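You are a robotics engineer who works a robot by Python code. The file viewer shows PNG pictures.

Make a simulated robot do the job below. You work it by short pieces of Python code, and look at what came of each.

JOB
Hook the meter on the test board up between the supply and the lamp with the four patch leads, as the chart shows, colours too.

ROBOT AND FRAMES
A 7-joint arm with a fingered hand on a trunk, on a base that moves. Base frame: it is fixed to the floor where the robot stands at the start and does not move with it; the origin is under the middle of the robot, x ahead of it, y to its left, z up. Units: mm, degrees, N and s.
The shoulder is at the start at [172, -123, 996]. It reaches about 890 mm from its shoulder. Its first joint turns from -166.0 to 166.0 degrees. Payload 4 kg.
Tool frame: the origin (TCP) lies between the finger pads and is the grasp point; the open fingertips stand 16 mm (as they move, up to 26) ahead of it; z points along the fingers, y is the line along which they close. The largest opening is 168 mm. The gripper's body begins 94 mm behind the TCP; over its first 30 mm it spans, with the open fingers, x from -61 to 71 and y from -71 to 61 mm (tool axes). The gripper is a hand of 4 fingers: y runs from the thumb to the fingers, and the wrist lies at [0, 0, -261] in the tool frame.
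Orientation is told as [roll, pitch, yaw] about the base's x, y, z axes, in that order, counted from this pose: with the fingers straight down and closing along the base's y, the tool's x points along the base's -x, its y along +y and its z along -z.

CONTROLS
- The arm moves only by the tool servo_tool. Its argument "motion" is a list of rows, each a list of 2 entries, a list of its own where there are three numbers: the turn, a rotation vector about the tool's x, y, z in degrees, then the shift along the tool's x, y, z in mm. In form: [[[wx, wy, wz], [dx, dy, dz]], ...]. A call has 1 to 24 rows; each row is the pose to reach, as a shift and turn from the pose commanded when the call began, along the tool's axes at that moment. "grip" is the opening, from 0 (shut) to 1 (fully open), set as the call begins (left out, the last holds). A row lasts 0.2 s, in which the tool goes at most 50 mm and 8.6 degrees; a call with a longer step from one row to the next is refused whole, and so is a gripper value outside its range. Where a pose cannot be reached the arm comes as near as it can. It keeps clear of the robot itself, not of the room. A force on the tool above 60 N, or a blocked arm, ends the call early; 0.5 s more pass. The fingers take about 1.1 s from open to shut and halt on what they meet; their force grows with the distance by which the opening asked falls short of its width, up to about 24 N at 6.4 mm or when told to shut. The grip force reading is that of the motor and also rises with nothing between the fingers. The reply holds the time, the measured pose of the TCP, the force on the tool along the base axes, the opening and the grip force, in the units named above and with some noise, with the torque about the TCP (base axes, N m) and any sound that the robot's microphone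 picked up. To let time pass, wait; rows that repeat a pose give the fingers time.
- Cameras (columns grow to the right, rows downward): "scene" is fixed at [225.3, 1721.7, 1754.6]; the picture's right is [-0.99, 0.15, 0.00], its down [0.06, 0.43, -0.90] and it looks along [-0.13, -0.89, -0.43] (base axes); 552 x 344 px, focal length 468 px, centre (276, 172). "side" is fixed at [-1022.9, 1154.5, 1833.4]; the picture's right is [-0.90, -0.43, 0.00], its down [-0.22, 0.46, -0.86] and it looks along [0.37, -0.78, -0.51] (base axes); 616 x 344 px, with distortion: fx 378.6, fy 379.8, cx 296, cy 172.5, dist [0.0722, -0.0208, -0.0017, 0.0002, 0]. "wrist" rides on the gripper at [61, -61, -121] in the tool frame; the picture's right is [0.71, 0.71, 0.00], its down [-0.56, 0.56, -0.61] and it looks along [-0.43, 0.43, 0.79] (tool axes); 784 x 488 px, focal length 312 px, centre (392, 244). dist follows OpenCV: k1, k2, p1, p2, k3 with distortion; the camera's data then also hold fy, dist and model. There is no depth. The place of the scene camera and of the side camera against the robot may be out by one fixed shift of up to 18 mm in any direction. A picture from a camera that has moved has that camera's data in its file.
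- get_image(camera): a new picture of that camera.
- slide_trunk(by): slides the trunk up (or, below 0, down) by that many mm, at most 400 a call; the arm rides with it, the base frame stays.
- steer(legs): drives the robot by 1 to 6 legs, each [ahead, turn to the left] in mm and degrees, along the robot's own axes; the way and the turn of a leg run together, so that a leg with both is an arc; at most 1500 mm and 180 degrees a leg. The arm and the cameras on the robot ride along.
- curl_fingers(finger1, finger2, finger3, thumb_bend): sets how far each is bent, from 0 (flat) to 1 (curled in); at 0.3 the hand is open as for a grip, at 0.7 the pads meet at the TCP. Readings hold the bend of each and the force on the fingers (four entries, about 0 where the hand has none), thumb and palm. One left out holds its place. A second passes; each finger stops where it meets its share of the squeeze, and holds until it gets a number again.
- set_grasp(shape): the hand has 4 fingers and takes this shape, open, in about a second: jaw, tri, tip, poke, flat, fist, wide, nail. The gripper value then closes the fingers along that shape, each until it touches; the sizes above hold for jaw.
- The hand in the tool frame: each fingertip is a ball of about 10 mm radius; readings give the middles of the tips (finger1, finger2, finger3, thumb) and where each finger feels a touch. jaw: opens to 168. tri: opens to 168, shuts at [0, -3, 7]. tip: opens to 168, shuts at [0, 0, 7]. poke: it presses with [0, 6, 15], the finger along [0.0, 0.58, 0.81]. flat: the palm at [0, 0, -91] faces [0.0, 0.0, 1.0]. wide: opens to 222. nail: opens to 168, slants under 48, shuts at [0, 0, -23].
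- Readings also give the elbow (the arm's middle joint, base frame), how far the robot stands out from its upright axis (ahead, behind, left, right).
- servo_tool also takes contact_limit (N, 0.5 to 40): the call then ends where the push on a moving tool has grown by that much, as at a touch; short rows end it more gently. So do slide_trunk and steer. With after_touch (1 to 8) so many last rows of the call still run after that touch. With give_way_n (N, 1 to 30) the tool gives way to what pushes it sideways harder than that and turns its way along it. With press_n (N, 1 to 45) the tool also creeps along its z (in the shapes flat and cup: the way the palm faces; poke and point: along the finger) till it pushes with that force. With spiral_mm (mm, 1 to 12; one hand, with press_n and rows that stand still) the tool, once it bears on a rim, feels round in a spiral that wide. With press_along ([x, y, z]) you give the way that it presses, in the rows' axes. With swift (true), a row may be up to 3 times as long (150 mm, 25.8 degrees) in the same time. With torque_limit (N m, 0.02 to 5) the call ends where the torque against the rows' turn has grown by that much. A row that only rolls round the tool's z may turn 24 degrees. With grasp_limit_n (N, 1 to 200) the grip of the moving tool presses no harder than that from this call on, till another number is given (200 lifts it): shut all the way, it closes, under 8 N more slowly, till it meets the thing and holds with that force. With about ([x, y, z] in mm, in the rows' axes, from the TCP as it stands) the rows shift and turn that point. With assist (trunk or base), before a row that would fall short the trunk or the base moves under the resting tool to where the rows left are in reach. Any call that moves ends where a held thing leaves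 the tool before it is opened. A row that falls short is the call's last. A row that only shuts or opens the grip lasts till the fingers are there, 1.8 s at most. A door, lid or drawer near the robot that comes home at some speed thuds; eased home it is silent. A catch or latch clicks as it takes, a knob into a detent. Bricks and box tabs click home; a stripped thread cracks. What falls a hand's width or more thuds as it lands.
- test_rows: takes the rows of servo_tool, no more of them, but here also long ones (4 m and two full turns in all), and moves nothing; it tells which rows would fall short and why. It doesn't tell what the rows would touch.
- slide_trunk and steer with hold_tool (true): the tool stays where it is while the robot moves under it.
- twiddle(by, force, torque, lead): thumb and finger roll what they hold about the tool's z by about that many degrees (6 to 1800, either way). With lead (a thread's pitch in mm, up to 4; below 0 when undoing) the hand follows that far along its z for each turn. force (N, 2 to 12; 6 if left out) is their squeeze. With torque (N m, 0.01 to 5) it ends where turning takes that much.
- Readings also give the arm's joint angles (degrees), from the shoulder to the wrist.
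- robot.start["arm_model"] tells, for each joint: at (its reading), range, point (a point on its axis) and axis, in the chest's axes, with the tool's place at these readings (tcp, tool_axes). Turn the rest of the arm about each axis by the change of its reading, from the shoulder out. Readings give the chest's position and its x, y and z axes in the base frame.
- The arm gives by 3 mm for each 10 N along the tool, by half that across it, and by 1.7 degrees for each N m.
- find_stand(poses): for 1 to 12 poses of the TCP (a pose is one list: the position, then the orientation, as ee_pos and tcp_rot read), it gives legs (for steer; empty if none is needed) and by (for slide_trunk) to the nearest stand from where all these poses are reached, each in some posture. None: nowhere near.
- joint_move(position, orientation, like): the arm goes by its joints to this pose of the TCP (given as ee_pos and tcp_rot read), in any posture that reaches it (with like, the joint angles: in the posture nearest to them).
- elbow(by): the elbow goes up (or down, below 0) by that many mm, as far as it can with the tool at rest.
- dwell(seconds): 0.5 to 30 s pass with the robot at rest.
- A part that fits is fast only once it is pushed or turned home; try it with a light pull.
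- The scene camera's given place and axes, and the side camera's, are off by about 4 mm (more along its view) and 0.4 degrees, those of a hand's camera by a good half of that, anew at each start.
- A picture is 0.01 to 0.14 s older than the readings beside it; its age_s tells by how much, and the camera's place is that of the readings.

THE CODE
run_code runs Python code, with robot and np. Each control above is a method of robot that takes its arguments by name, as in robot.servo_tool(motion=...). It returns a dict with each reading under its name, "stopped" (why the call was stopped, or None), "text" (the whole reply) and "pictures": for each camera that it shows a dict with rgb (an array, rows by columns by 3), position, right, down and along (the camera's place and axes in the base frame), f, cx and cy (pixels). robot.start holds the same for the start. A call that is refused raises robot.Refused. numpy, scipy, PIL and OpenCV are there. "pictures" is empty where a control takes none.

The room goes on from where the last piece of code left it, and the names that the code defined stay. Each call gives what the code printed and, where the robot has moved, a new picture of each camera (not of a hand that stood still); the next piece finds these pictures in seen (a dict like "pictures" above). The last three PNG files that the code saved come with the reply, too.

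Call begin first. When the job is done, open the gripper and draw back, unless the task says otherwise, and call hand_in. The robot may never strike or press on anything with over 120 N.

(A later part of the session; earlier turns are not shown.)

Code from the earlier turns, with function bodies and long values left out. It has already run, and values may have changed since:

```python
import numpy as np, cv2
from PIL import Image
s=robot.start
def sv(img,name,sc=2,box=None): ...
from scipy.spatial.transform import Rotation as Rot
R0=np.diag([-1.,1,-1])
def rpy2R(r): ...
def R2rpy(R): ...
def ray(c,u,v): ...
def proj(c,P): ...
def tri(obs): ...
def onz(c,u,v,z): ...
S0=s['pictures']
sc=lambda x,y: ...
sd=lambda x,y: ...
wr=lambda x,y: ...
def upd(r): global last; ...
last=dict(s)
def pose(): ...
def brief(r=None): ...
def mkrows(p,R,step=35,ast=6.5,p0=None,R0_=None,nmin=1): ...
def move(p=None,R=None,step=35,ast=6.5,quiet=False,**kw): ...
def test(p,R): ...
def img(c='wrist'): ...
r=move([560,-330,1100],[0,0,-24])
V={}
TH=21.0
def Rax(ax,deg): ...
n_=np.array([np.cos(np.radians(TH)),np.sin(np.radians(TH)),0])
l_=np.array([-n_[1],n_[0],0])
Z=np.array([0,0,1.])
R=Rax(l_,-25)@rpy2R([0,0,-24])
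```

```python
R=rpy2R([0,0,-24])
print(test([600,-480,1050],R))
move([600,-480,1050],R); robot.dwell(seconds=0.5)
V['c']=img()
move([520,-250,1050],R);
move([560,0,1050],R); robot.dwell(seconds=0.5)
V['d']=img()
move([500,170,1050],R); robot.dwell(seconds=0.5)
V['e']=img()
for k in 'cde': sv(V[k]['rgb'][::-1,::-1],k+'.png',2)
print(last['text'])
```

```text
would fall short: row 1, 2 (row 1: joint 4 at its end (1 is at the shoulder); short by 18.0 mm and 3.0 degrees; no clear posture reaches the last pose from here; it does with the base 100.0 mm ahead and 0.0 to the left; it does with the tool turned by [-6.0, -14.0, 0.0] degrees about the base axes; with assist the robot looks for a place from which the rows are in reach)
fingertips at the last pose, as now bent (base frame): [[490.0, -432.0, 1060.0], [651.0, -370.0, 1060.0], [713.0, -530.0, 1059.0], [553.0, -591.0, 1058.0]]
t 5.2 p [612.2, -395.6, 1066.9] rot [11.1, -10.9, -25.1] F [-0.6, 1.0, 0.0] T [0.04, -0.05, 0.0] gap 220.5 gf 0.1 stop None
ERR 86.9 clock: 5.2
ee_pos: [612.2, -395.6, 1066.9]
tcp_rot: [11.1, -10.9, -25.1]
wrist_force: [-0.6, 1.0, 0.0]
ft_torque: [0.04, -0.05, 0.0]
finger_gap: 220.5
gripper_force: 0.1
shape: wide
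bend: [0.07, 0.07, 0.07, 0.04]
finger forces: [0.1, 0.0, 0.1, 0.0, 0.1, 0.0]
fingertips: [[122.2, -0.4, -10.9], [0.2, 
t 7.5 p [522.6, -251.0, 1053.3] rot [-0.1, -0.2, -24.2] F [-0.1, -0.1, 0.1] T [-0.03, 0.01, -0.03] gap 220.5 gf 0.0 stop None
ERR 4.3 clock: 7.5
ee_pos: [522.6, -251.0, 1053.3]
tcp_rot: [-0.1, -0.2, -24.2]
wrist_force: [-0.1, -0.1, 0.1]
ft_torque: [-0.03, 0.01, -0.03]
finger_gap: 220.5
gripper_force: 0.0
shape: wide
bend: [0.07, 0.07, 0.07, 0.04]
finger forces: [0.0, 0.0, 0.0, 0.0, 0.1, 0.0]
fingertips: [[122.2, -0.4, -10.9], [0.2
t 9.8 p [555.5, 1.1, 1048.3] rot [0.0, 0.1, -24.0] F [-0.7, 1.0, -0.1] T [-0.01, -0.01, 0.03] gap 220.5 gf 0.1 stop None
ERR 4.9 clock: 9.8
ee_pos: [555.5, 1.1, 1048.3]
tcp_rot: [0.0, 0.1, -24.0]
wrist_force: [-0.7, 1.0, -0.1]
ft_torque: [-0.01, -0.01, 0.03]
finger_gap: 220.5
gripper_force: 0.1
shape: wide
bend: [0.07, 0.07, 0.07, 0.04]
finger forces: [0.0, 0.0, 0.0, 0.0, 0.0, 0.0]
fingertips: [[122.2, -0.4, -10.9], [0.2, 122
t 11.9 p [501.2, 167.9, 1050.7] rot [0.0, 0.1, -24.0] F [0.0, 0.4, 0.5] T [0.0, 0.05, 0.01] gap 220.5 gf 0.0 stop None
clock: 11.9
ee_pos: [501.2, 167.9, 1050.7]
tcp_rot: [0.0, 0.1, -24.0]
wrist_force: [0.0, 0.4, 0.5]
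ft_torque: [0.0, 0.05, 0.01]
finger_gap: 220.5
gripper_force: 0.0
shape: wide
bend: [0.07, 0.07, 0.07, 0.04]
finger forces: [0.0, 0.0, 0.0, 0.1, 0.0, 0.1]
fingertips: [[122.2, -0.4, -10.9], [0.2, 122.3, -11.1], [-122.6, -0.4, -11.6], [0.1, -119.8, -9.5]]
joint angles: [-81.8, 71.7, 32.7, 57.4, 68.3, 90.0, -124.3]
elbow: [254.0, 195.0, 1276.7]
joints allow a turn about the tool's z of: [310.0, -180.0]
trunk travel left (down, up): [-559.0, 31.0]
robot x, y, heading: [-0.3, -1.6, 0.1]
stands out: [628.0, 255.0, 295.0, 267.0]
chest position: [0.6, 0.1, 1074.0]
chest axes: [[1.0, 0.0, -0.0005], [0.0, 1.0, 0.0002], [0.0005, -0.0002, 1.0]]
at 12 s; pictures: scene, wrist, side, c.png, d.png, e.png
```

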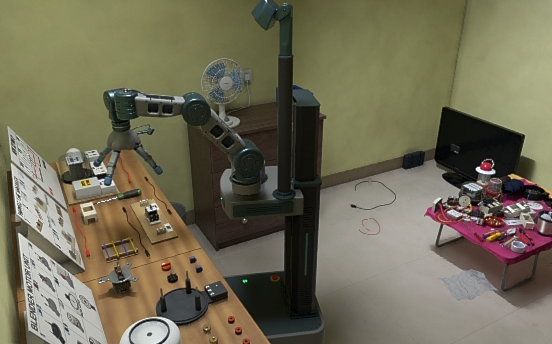

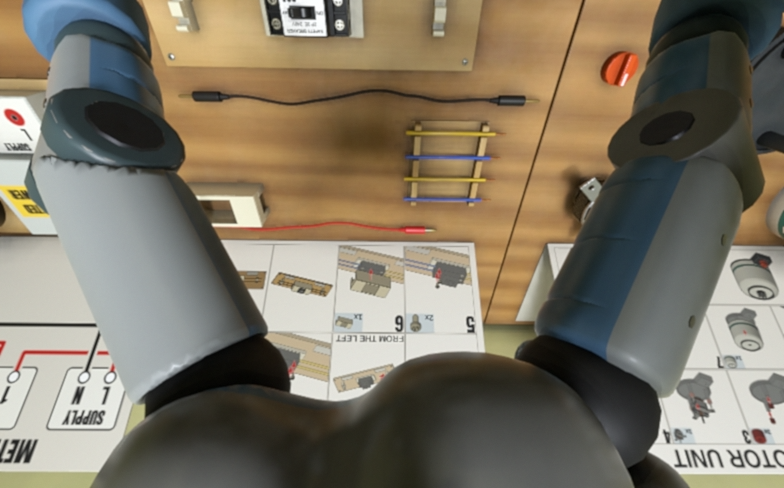

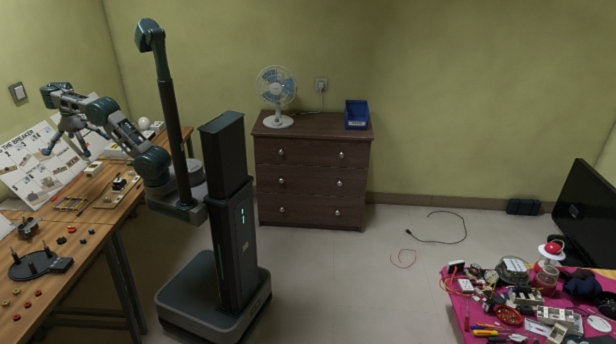

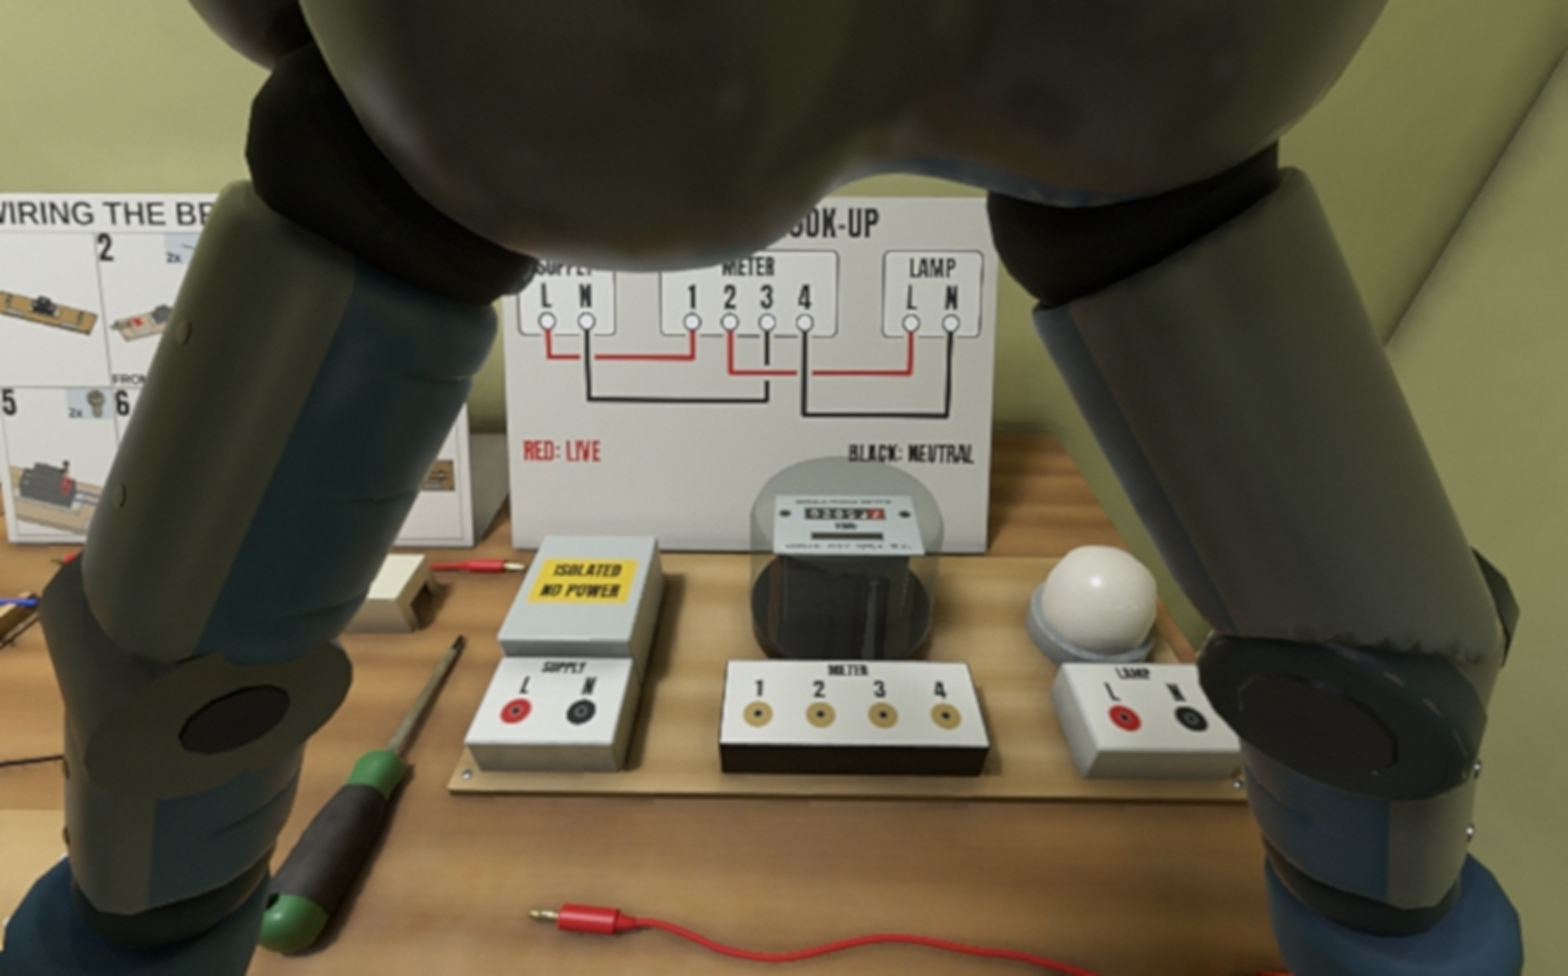

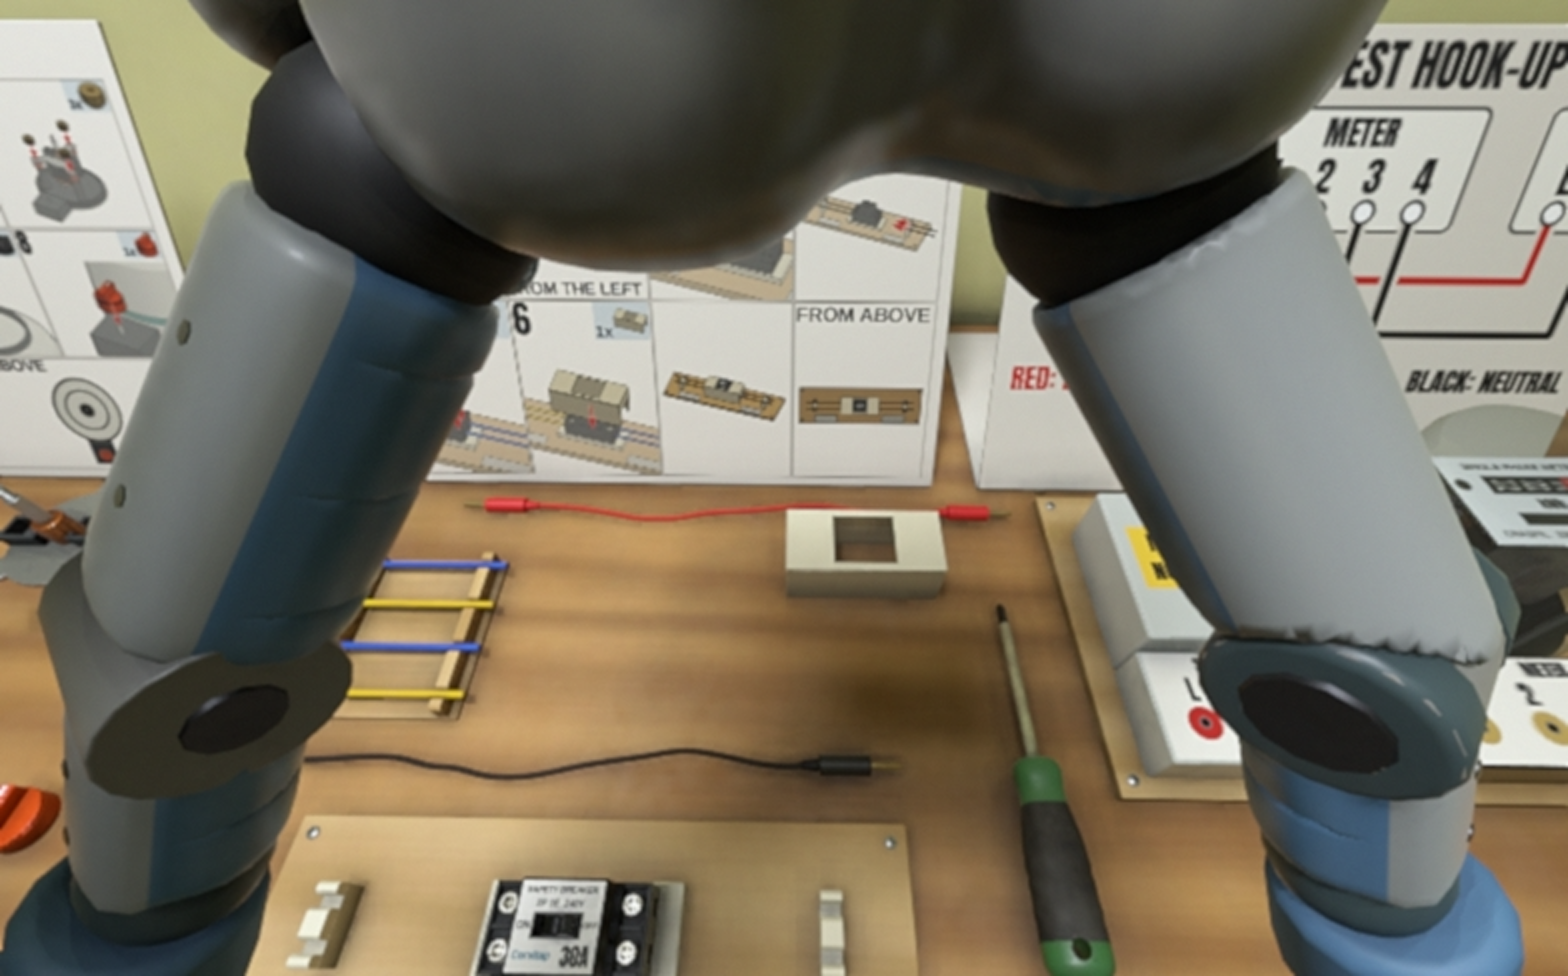

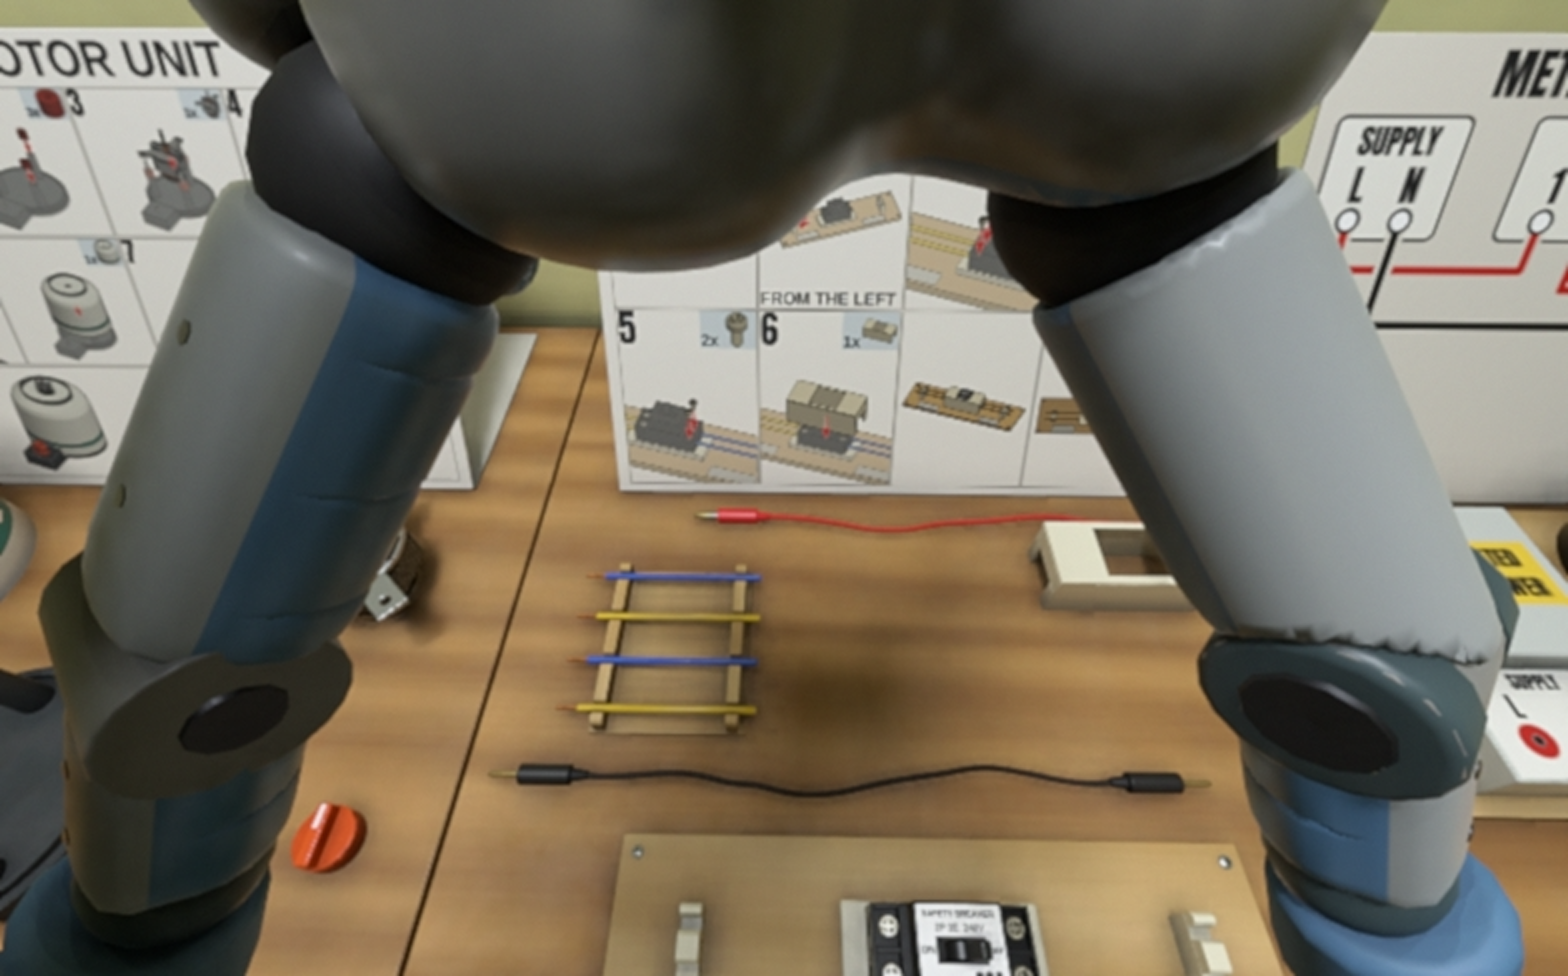

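```python
V['s']=S0['wrist']
def W(k,x,y): return (V[k],783.25-x/2,487.25-y/2)
obs={
'SL':[('a',670,586),('b',559,838),('c',515,711),('d',1205,722),('e',1538,741),('s',1018,530)],
'SN':[('a',726,587),('b',632,839),('c',581,712)],
'M1':[('a',876,588),('b',829,842),('c',758,713)],
'M2':[('a',929,589),('b',898,843),('c',820,714),('d',1552,727)],
'M3':[('a',982,590),('b',967,844),('c',883,715),('s',1340,641)],
'M4':[('a',1036,591),('b',1036,845),('c',946,716),('s',1401,662)],
'LL':[('b',1233,847),('c',1125,718)],
'bcorner':[('a',620,647),('b',479,937),('c',450,792),('d',1120,798),('s',951,569)],
'r1a':[('a',755,743),('c',589,919),('s',1062,690)],
'r1a_tip':[('a',707,739),('c',529,914),('s',1017,671)],
'r2a':[('a',598,448),('b',517,671),('c',486,567),('d',968,513),('s',948,398)],
'r2b':[('d',507,505),('e',738,516),('s',660,310)],
'b1a':[('a',725,871),('s',1023,782)],
'b2a':[('a',419,625),('d',845,766),('e',1154,783),('s',787,492)],
'b2a_tip':[('a',465,626),('d',902,766),('e',1211,785),('s',820,503)],
'sdtip':[('a',594,516),('b',491,751),('c',461,636),('d',1000,605),('s',937,453)],
}
PT={}
def tl(P): 
    P=np.array(P);return np.array([P@n_,P@l_,P[2]])
def bf(a,b,z): return a*n_+b*l_+z*Z
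for k,o in obs.items():
    P,e=tri([W(*x) for x in o]);PT[k]=P;print(k,P,tl(P),e)
```

```text
SL [ 657.86 -205.48  822.92] [ 540.53 -427.59  822.92] [1.22 0.79 0.8  0.63 0.66 2.18]
SN [ 670.81 -245.1   826.08] [ 538.42 -469.22  826.08] [0.46 1.03 0.59]
M1 [ 709.51 -345.24  824.19] [ 538.66 -576.58  824.19] [0.47 0.79 0.37]
M2 [ 723.26 -380.65  822.34] [ 538.81 -614.56  822.34] [0.76 0.7  0.53 0.95]
M3 [ 740.57 -416.58  816.51] [ 542.09 -654.31  816.51] [1.26 0.59 0.45 0.45]
M4 [ 756.25 -453.39  813.42] [ 543.54 -694.29  813.42] [1.94 0.6  0.42 0.99]
LL [ 796.97 -558.31  811.62] [ 543.96 -806.83  811.62] [0.16 0.16]
bcorner [ 616.21 -179.52  783.29] [ 510.95 -388.43  783.29] [0.88 1.17 0.63 0.83 1.38]
r1a [ 591.19 -297.74  778.2 ] [ 445.23 -489.83  778.2 ] [1.7  0.98 0.8 ]
r1a_tip [ 581.88 -265.9   776.34] [ 447.94 -456.76  776.34] [1.44 1.24 0.7 ]
r2a [779.77 -60.76 785.56] [ 706.21 -336.17  785.56] [0.93 1.44 0.99 1.61 3.12]
r2b [659.96 265.55 786.86] [711.29  11.4  786.86] [0.21 0.83 0.77]
b1a [ 515.75 -310.99  777.35] [ 370.05 -475.16  777.35] [0.41 0.41]
b2a [575.12 -29.87 787.1 ] [ 526.22 -233.99  787.1 ] [1.5  0.7  0.77 2.26]
b2a_tip [587.12 -60.51 785.84] [ 526.44 -266.89  785.84] [2.62 0.62 0.62 3.35]
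sdtip [712.9  -96.37 783.13] [ 631.02 -345.45  783.13] [1.47 0.82 1.49 1.32 2.86]
at 12 s; pictures: none, as the robot has not moved
```

```python
STILL=[[[0,0,0],[0,0,0]]]
move([480,0,1100],[0,0,-24])
def ft(): print(last['shape'],'gap',last['finger_gap'],'bend',last['bend'],'tips',last['fingertips'],'gf',last['gripper_force'],last['finger forces'])
ims=[]
def snap():
    a=img('scene')['rgb'];b=img('wrist')['rgb']
    u,v=proj(S0['scene'],np.array(last['ee_pos'])+[0,0,70]).astype(int)
    a=cv2.resize(a[max(0,v-55):v+55,u-60:u+60],(330,300),interpolation=cv2.INTER_CUBIC)
    b=cv2.resize(b[::-1,::-1],(482,300))
    ims.append(np.hstack([a,b]))
for sh in ['tip','nail','tri']:
    upd(robot.set_grasp(shape=sh));ft()
    for g in [0.5,0.25,0.12,0.06,0]:
        upd(robot.servo_tool(motion=STILL*2,grip=g));ft()
        if g==0.06:snap()
for sh in ['poke','fist','flat']:
    upd(robot.set_grasp(shape=sh));ft();snap()
Image.fromarray(np.vstack([np.hstack(ims[i:i+2]) for i in (0,2,4)])).save('a.png')
```

```text
t 14.1 p [478.7, -1.8, 1096.5] rot [0.1, 0.1, -23.9] F [-1.0, 0.5, 0.1] T [-0.02, -0.05, 0.02] gap 220.5 gf 0.1 stop None
ERR 4.1 clock: 14.1
ee_pos: [478.7, -1.8, 1096.5]
tcp_rot: [0.1, 0.1, -23.9]
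wrist_force: [-1.0, 0.5, 0.1]
ft_torque: [-0.02, -0.05, 0.02]
finger_gap: 220.5
gripper_force: 0.1
shape: wide
bend: [0.07, 0.07, 0.07, 0.04]
finger forces: [0.0, 0.0, 0.0, 0.0, 0.0, 0.0]
fingertips: [[122.2, -0.4, -10.9], [0.2, 12
tip gap 168.2 bend [0.05, 0.29, 0.06, 0.3] tips [[123.9, -0.9, -12.6], [0.5, 94.8, 6.2], [-123.0, -1.1, -12.8], [0.3, -93.9, 7.5]] gf 0.1 [0.1, 0.0, 0.1, 0.1, 0.1, 0.0]
tip gap 83.4 bend [0.05, 0.5, 0.04, 0.5] tips [[123.9, -0.9, -12.6], [0.4, 51.1, 7.9], [-125.3, -0.6, -13.5], [0.0, -52.4, 7.4]] gf 0.0 [0.0, 0.0, 0.0, 0.1, 0.1, 0.1]
tip gap 42.2 bend [0.05, 0.6, 0.04, 0.6] tips [[124.3, 1.4, -11.5], [-0.6, 29.5, 6.8], [-124.3, -0.3, -13.1], [-0.2, -29.6, 4.8]] gf 0.0 [0.1, 0.1, 0.0, 0.0, 0.0, 0.1]
tip gap 18.4 bend [0.06, 0.68, 0.07, 0.65] tips [[122.9, 0.2, -10.6], [-0.2, 14.6, 5.1], [-122.2, 0.0, -11.4], [0.0, -18.7, 6.6]] gf 0.1 [0.0, 0.0, 0.0, 0.0, 0.1, 0.0]
tip gap 9.3 bend [0.04, 0.68, 0.04, 0.68] tips [[124.1, 0.3, -13.1], [0.0, 15.0, 7.4], [-123.7, 0.0, -13.1], [0.3, -13.4, 6.5]] gf 0.0 [0.0, 0.0, 0.1, 0.0, 0.1, 0.1]
tip gap 0.0 bend [0.12, 0.71, 0.13, 0.7] tips [[115.5, -0.4, -6.1], [-0.7, 7.6, 6.3], [-114.5, 0.0, -5.5], [-0.2, -5.2, 5.8]] gf 23.6 [0.0, 0.0, 0.0, 0.0, 0.1, 0.1]
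nail gap 167.3 bend [0.05, 0.33, 0.05, 0.3] tips [[123.4, 0.7, -12.6], [0.1, 88.5, 9.8], [-123.0, 0.2, -11.3], [-0.2, -90.3, 7.7]] gf 0.0 [0.0, 0.1, 0.1, 0.0, 0.0, 0.0]
nail gap 82.9 bend [0.05, 0.5, 0.04, 0.5] tips [[123.6, -0.2, -13.1], [0.1, 50.8, 6.3], [-125.4, -0.3, -12.3], [0.2, -50.9, 6.3]] gf 0.0 [0.0, 0.0, 0.0, 0.1, 0.0, 0.1]
nail gap 42.9 bend [0.05, 0.66, 0.05, 0.45] tips [[123.6, -0.2, -13.1], [0.4, 29.8, -24.0], [-123.6, 0.1, -11.7], [-0.7, -31.0, -23.1]] gf 0.1 [0.0, 0.1, 0.0, 0.0, 0.1, 0.0]
nail gap 19.4 bend [0.07, 0.75, 0.07, 0.52] tips [[122.7, 0.0, -11.0], [-0.2, 16.3, -27.2], [-121.8, 0.1, -10.7], [0.2, -16.6, -24.7]] gf 0.0 [0.0, 0.0, 0.1, 0.0, 0.1, 0.0]
nail gap 10.2 bend [0.05, 0.76, 0.06, 0.55] tips [[122.8, -0.5, -12.7], [0.2, 14.0, -23.7], [-123.2, -0.2, -11.5], [-0.8, -13.7, -23.1]] gf 0.0 [0.0, 0.0, 0.1, 0.0, 0.0, 0.0]
nail gap 0.2 bend [0.12, 0.79, 0.12, 0.6] tips [[117.0, -0.9, -6.9], [-0.4, 7.0, -24.7], [-115.4, -0.6, -6.3], [0.1, -5.3, -25.3]] gf 24.0 [0.0, 0.1, 0.1, 0.0, 0.0, 0.0]
tri gap 165.5 bend [0.3, 0.34, 0.29, 0.31] tips [[93.8, 0.4, 6.8], [0.5, 85.4, 10.1], [-93.8, -0.2, 5.9], [-0.2, -86.8, 8.3]] gf 0.1 [0.1, 0.0, 0.0, 0.1, 0.0, 0.0]
tri gap 84.0 bend [0.5, 0.5, 0.5, 0.5] tips [[52.1, -0.5, 6.8], [-0.7, 51.9, 7.2], [-50.3, 0.1, 6.9], [0.1, -52.5, 6.3]] gf 0.1 [0.1, 0.1, 0.0, 0.0, 0.0, 0.0]
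tri gap 41.9 bend [0.6, 0.6, 0.6, 0.6] tips [[29.5, 0.0, 6.9], [-0.4, 29.4, 5.5], [-30.0, 0.2, 6.6], [-0.1, -29.8, 5.9]] gf 0.1 [0.1, 0.0, 0.0, 0.1, 0.0, 0.0]
tri gap 20.3 bend [0.67, 0.67, 0.67, 0.65] tips [[17.1, 0.7, 5.8], [-0.1, 17.3, 6.0], [-17.2, -0.1, 5.8], [0.3, -19.6, 6.5]] gf 0.0 [0.1, 0.0, 0.1, 0.0, 0.1, 0.0]
tri gap 13.9 bend [0.71, 0.71, 0.71, 0.67] tips [[8.9, 0.2, 3.1], [-0.3, 9.7, 4.5], [-8.9, 0.2, 2.7], [0.3, -10.2, 2.9]] gf 14.7 [0.0, 0.0, 0.0, 0.0, 0.0, 0.0]
tri gap 0.0 bend [0.7, 0.7, 0.7, 0.7] tips [[8.8, -0.3, 6.9], [-0.2, 8.6, 8.5], [-9.5, -0.3, 7.6], [0.3, -9.0, 6.8]] gf 23.8 [0.0, 0.1, 0.1, 0.1, 0.0, 0.0]
poke gap 0.0 bend [0.73, 0.73, 0.72, 0.7] tips [[19.5, 0.0, -23.1], [-0.1, 19.9, -23.1], [-20.2, 0.5, -22.0], [0.2, 1.3, 6.9]] gf 0.0 [0.1, 0.0, 0.0, 0.0, 0.0, 0.0]
fist gap 0.0 bend [0.71, 0.65, 0.71, 0.75] tips [[6.5, -0.1, 6.7], [0.4, 17.7, 12.4], [-6.5, -0.3, 6.2], [0.0, 11.2, -4.2]] gf 0.1 [0.0, 0.1, 0.0, 0.0, 0.2, 0.0]
flat gap 160.2 bend [0.6, 0.56, 0.61, 0.7] tips [[23.1, 0.1, 16.3], [-0.2, 31.4, 17.9], [-22.4, 0.3, 16.2], [0.5, 20.1, -2.2]] gf 0.1 [0.0, 0.1, 0.0, 0.0, 0.0, 0.0]
at 44 s; pictures: scene, wrist, side, a.png
```

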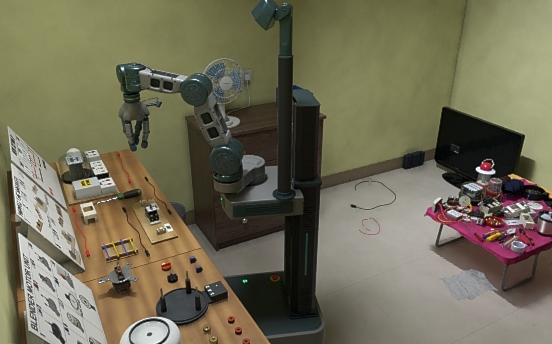

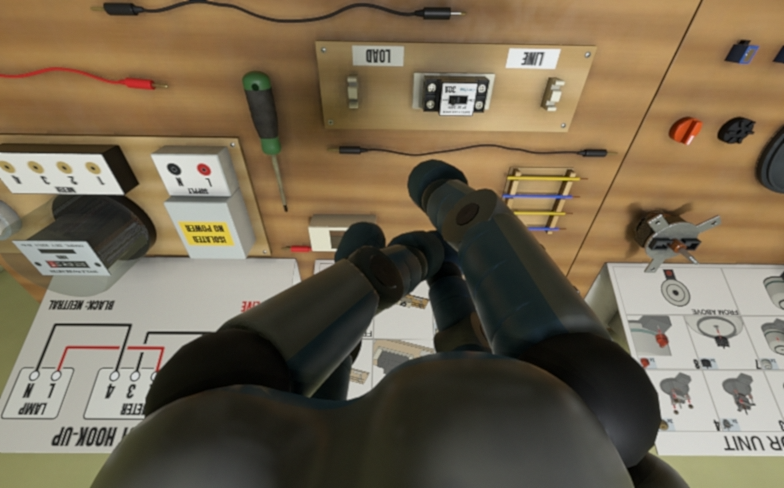

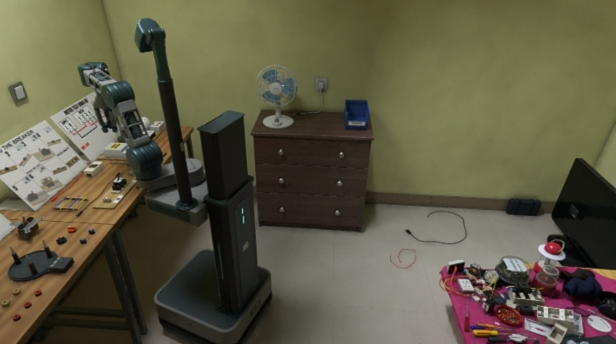

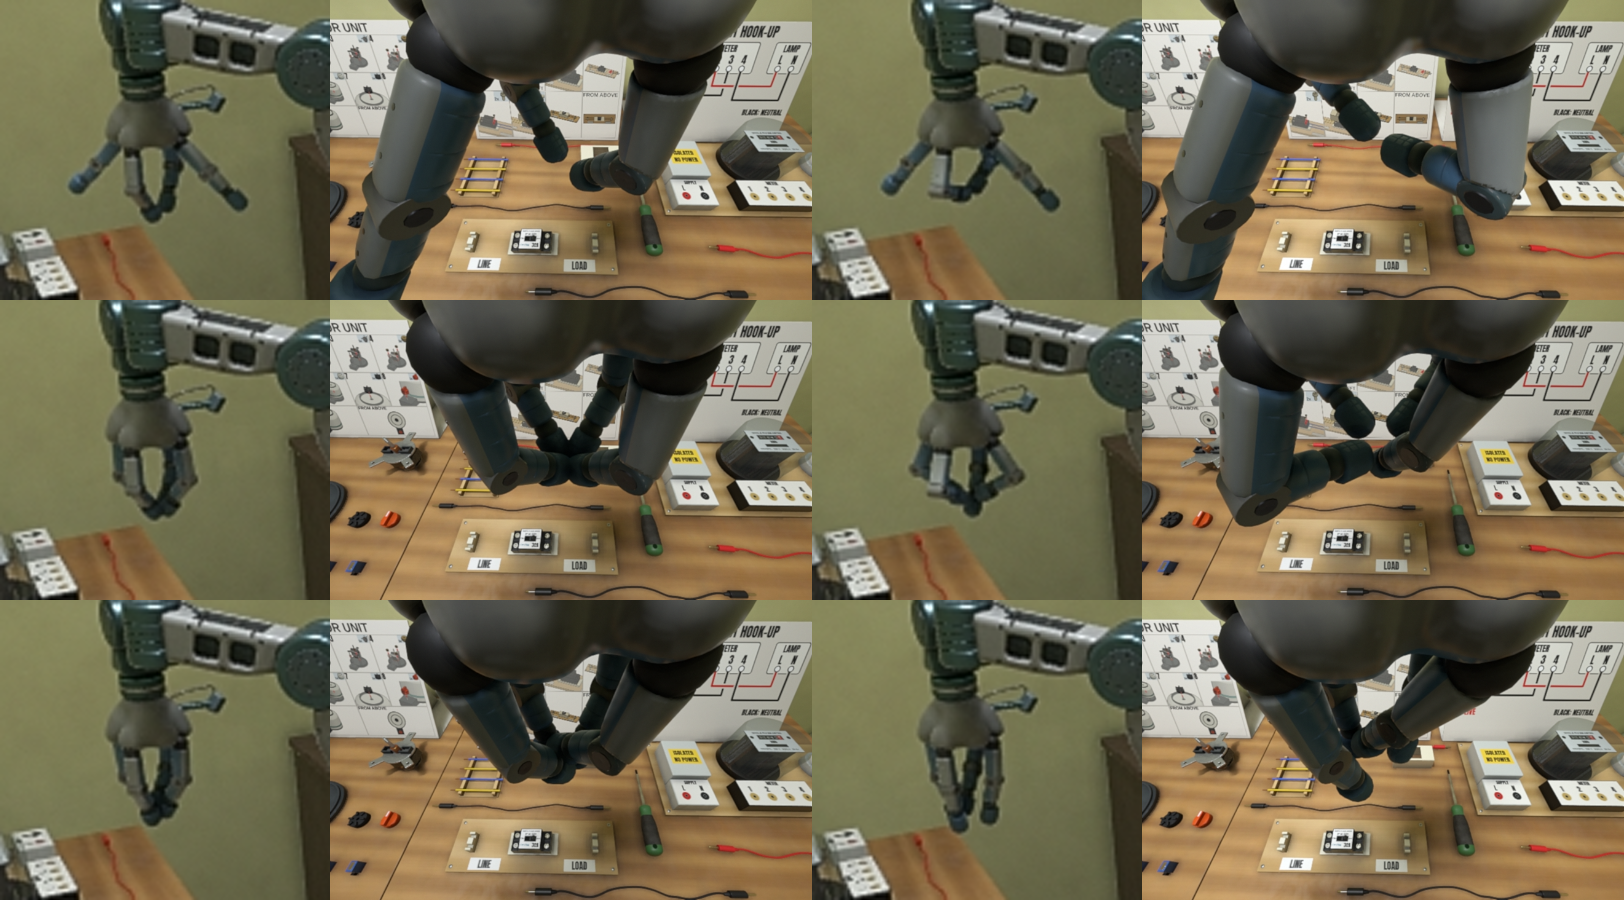

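```python
ims=[]
upd(robot.set_grasp(shape='tip'));ft()
for b in [0,0.5,0.6,0.7,0.8,0.9,1.0]:
    upd(robot.curl_fingers(finger1=b));print(b,end=' ');ft()
    if b in(0.8,1.0):snap()
for b in [0.55,0.62,0.66]:
    upd(robot.curl_fingers(finger2=b,thumb_bend=b));print(b,end=' ');ft()
snap()
upd(robot.curl_fingers(finger3=1.0));ft();snap()
Image.fromarray(np.vstack([np.hstack(ims[i:i+2]) for i in (0,2)])).save('a.png')
print(last['text'])
```

```text
tip gap 168.0 bend [0.11, 0.31, 0.1, 0.3] tips [[118.2, 0.4, -5.9], [-0.2, 91.1, 7.7], [-117.4, -0.1, -8.0], [-0.8, -88.6, 9.4]] gf 0.0 [0.0, 0.0, 0.0, 0.0, 0.0, 0.0]
0 fingers gap 141.6 bend [0.05, 0.3, 0.05, 0.3] tips [[123.8, -0.1, -14.1], [0.5, 92.2, 6.5], [-124.5, -0.3, -13.2], [0.4, -92.8, 6.9]] gf 0.1 [0.1, 0.1, 0.0, 0.1, 0.1, 0.1]
0.5 fingers gap 110.6 bend [0.34, 0.3, 0.05, 0.3] tips [[84.2, -0.7, 9.9], [0.5, 92.2, 6.5], [-124.5, -0.3, -13.2], [0.4, -92.8, 6.9]] gf 0.0 [0.1, 0.0, 0.1, 0.0, 0.0, 0.0]
0.6 fingers gap 86.9 bend [0.54, 0.3, 0.05, 0.3] tips [[40.6, -0.7, 12.3], [0.5, 92.2, 6.5], [-124.5, -0.3, -13.2], [0.4, -92.8, 6.9]] gf 0.0 [0.0, 0.0, 0.0, 0.0, 0.0, 0.1]
0.7 fingers gap 79.2 bend [0.68, 0.3, 0.05, 0.3] tips [[12.6, -0.2, 8.2], [0.5, 92.2, 6.5], [-124.5, -0.3, -13.2], [0.4, -92.8, 6.9]] gf 0.1 [0.1, 0.0, 0.0, 0.1, 0.0, 0.0]
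0.8 fingers gap 79.7 bend [0.79, 0.3, 0.05, 0.3] tips [[-7.9, -0.4, -7.2], [0.5, 92.2, 6.5], [-124.5, -0.3, -13.2], [0.4, -92.8, 6.9]] gf 0.1 [0.0, 0.0, 0.0, 0.0, 0.0, 0.0]
0.9 fingers gap 86.9 bend [0.89, 0.3, 0.05, 0.3] tips [[-21.1, -0.1, -28.4], [0.5, 92.2, 6.5], [-124.5, -0.3, -13.2], [0.4, -92.8, 6.9]] gf 0.1 [0.0, 0.0, 0.1, 0.0, 0.0, 0.1]
1.0 fingers gap 97.3 bend [0.99, 0.3, 0.05, 0.3] tips [[-23.7, 0.5, -50.2], [0.5, 92.2, 6.5], [-124.5, -0.3, -13.2], [0.4, -92.8, 6.9]] gf 0.1 [0.1, 0.0, 0.0, 0.0, 0.1, 0.0]
0.55 fingers gap 61.6 bend [1.0, 0.44, 0.05, 0.55] tips [[-22.2, -1.0, -52.6], [0.1, 62.2, 13.8], [-124.5, -0.3, -13.2], [0.2, -42.0, 7.2]] gf 0.1 [0.0, 0.1, 0.1, 0.0, 0.0, 0.0]
0.62 fingers gap 54.2 bend [1.0, 0.62, 0.05, 0.62] tips [[-22.2, -1.0, -52.6], [-0.1, 27.1, 7.2], [-124.5, -0.3, -13.2], [0.3, -27.2, 6.8]] gf 0.1 [0.1, 0.1, 0.1, 0.0, 0.1, 0.0]
0.66 fingers gap 51.2 bend [1.0, 0.66, 0.05, 0.66] tips [[-22.2, -1.0, -52.6], [0.3, 18.3, 7.3], [-124.5, -0.3, -13.2], [-0.6, -17.7, 7.3]] gf 0.1 [0.0, 0.0, 0.1, 0.0, 0.0, 0.0]
fingers gap 51.2 bend [1.0, 0.66, 0.35, 0.66] tips [[-22.2, -1.0, -52.6], [0.3, 18.3, 7.3], [-81.1, 0.0, 12.5], [-0.6, -17.7, 7.3]] gf 0.0 [0.0, 0.0, 0.1, 0.0, 0.1, 0.0]
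clock: 58.7
ee_pos: [479.1, -2.0, 1096.3]
tcp_rot: [0.1, 0.1, -23.9]
wrist_force: [-0.2, 0.3, 0.4]
mean force: [0.0, -0.04, -0.17]
ft_torque: [0.01, 0.01, -0.02]
finger_gap: 51.2
gripper_force: 0.0
shape: fingers
bend: [1.0, 0.66, 0.35, 0.66]
finger forces: [0.0, 0.0, 0.1, 0.0, 0.1, 0.0]
fingertips: [[-22.2, -1.0, -52.6], [0.3, 18.3, 7.3], [-81.1, 0.0, 12.5], [-0.6, -17.7, 7.3]]
joint angles: [-57.4, 71.7, 13.4, 76.7, 49.5, 90.1, -129.8]
elbow: [238.0, 114.1, 1320.7]
trunk travel left (down, up): [-559.0, 31.0]
robot x, y, heading: [-0.3, -1.6, 0.1]
stands out: [568.0, 255.0, 267.0, 267.0]
chest position: [0.0, -0.3, 1074.2]
chest axes: [[1.0, 0.0, 0.0], [0.0, 1.0, -0.0001], [0.0, 0.0001, 1.0]]
at 59 s; pictures: scene, wrist, side, a.png
```

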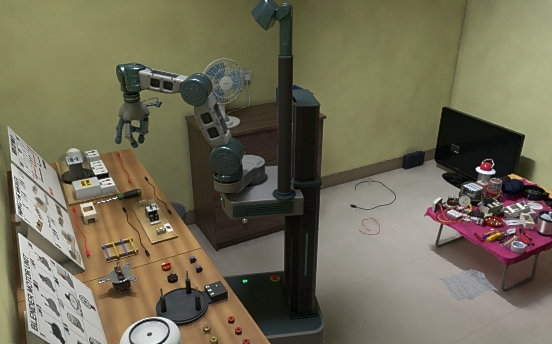

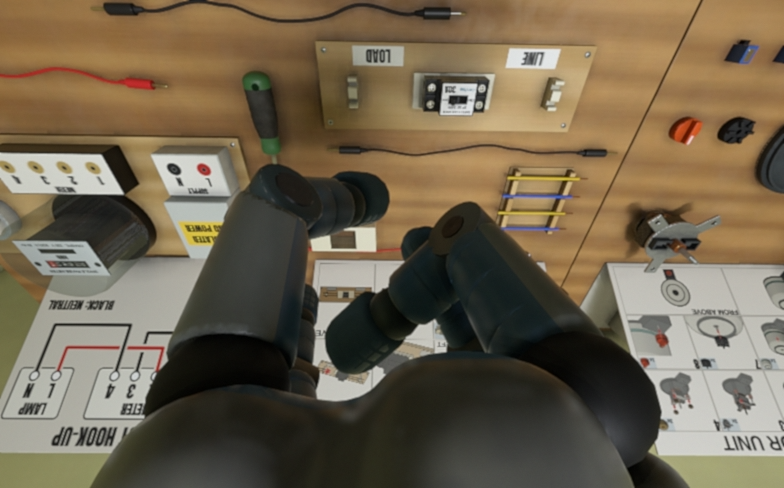

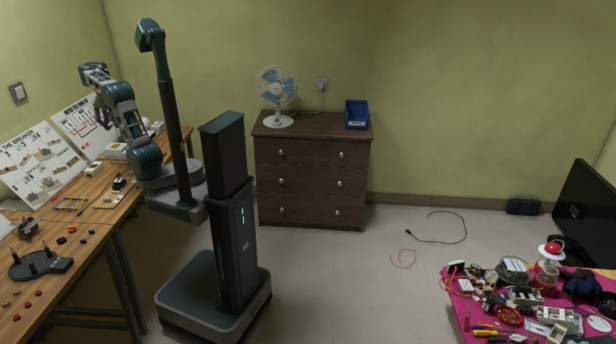

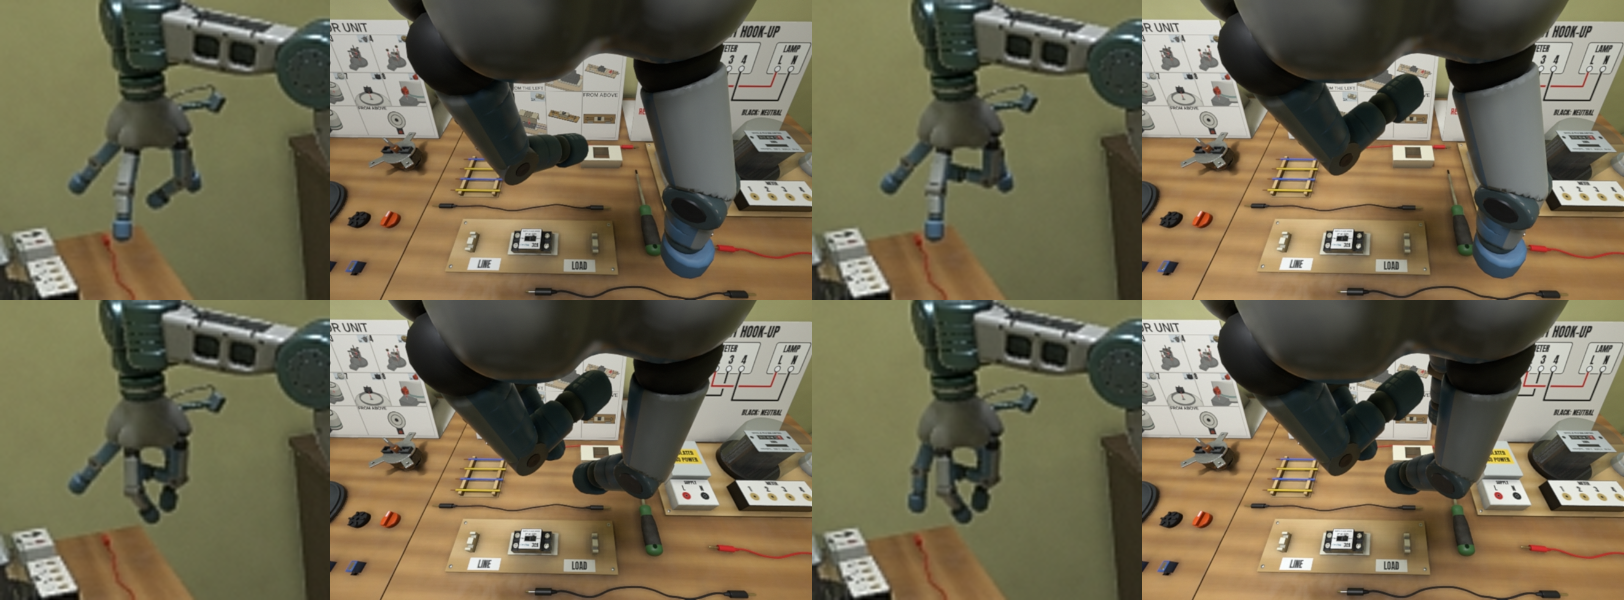

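```python
upd(robot.curl_fingers(finger3=0.3));ft()
def curl(n=4,tol=0.025,**kw):
    idx={'finger1':0,'finger2':1,'finger3':2,'thumb_bend':3}
    upd(robot.curl_fingers(**kw))
    for i in range(n):
        b0=list(last['bend'])
        if all(abs(last['bend'][idx[k]]-max(v,0.05))<tol for k,v in kw.items()):break
        upd(robot.dwell(seconds=0.7))
        if max(abs(np.array(b0)-last['bend']))<0.015:break
    ft()
curl(finger3=0.3,finger2=0.5,thumb_bend=0.5)
F1=img()
curl(finger1=0.48)
curl(finger3=1.0)
curl(finger2=0.68,thumb_bend=0.68)
F2=img()
sv(F1['rgb'],'a.png',2);sv(F2['rgb'],'b.png',2)
for nm,c,u,v in [('drawer FL',S0['scene'],217,249),('drawerFL',S0['side'],257,222),('drawerFR',S0['side'],360,231),('wall',S0['side'],370,203),('wall',S0['side'],500,210),('wall',S0['scene'],192,223),('wall',S0['scene'],330,186),('leg',S0['side'],143,334),('leg',S0['side'],135,342)]:
    print(nm,tl(onz(c,u,v,0)))
print('bin',tl(onz(S0['scene'],178,210,280)))
print('table corner',tl(onz(S0['scene'],131,149,778)), tl(onz(S0['scene'],201,248,778)))
```

```text
fingers gap 51.2 bend [1.0, 0.66, 0.3, 0.66] tips [[-22.2, -1.0, -52.6], [0.3, 18.3, 7.3], [-93.2, 0.3, 7.1], [-0.6, -17.7, 7.3]] gf 0.2 [0.0, 0.1, 0.0, 0.0, 0.0, 0.0]
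fingers gap 67.1 bend [1.0, 0.5, 0.3, 0.5] tips [[-22.2, -1.0, -52.6], [-0.9, 51.4, 7.1], [-93.4, 0.2, 5.9], [-0.2, -51.9, 6.3]] gf 0.0 [0.0, 0.1, 0.1, 0.1, 0.0, 0.0]
fingers gap 60.8 bend [0.48, 0.5, 0.3, 0.5] tips [[56.3, 0.4, 6.9], [-0.9, 51.4, 7.1], [-93.4, 0.2, 5.9], [-0.2, -51.9, 6.3]] gf 0.1 [0.0, 0.0, 0.1, 0.0, 0.0, 0.0]
fingers gap 60.8 bend [0.48, 0.5, 0.93, 0.5] tips [[56.3, 0.4, 6.9], [-0.9, 51.4, 7.1], [23.8, -0.1, -35.8], [-0.2, -51.9, 6.3]] gf 0.0 [0.1, 0.0, 0.0, 0.0, 0.1, 0.0]
fingers gap 42.0 bend [0.48, 0.68, 1.0, 0.68] tips [[56.3, 0.4, 6.9], [0.4, 14.1, 7.7], [22.7, -0.1, -53.0], [-0.3, -13.6, 6.9]] gf 0.1 [0.0, 0.0, 0.1, 0.1, 0.0, 0.0]
drawer FL [ -79.77 -845.26    0.  ]
drawerFL [ -69.53 -856.94    0.  ]
drawerFR [-857.48 -807.36    0.  ]
wall [ -966.28 -1176.66     0.  ]
wall [-1982.85 -1159.49     0.  ]
wall [  -50.94 -1225.79     0.  ]
wall [-1232.68 -1210.67     0.  ]
leg [390.46 149.48   0.  ]
leg [412.1  198.46   0.  ]
bin [ 111.28 -974.87  280.  ]
table corner [ 359.33 -880.96  778.  ] [370.21 172.19 778.  ]
at 71 s; pictures: scene, wrist, side, a.png, b.png
```

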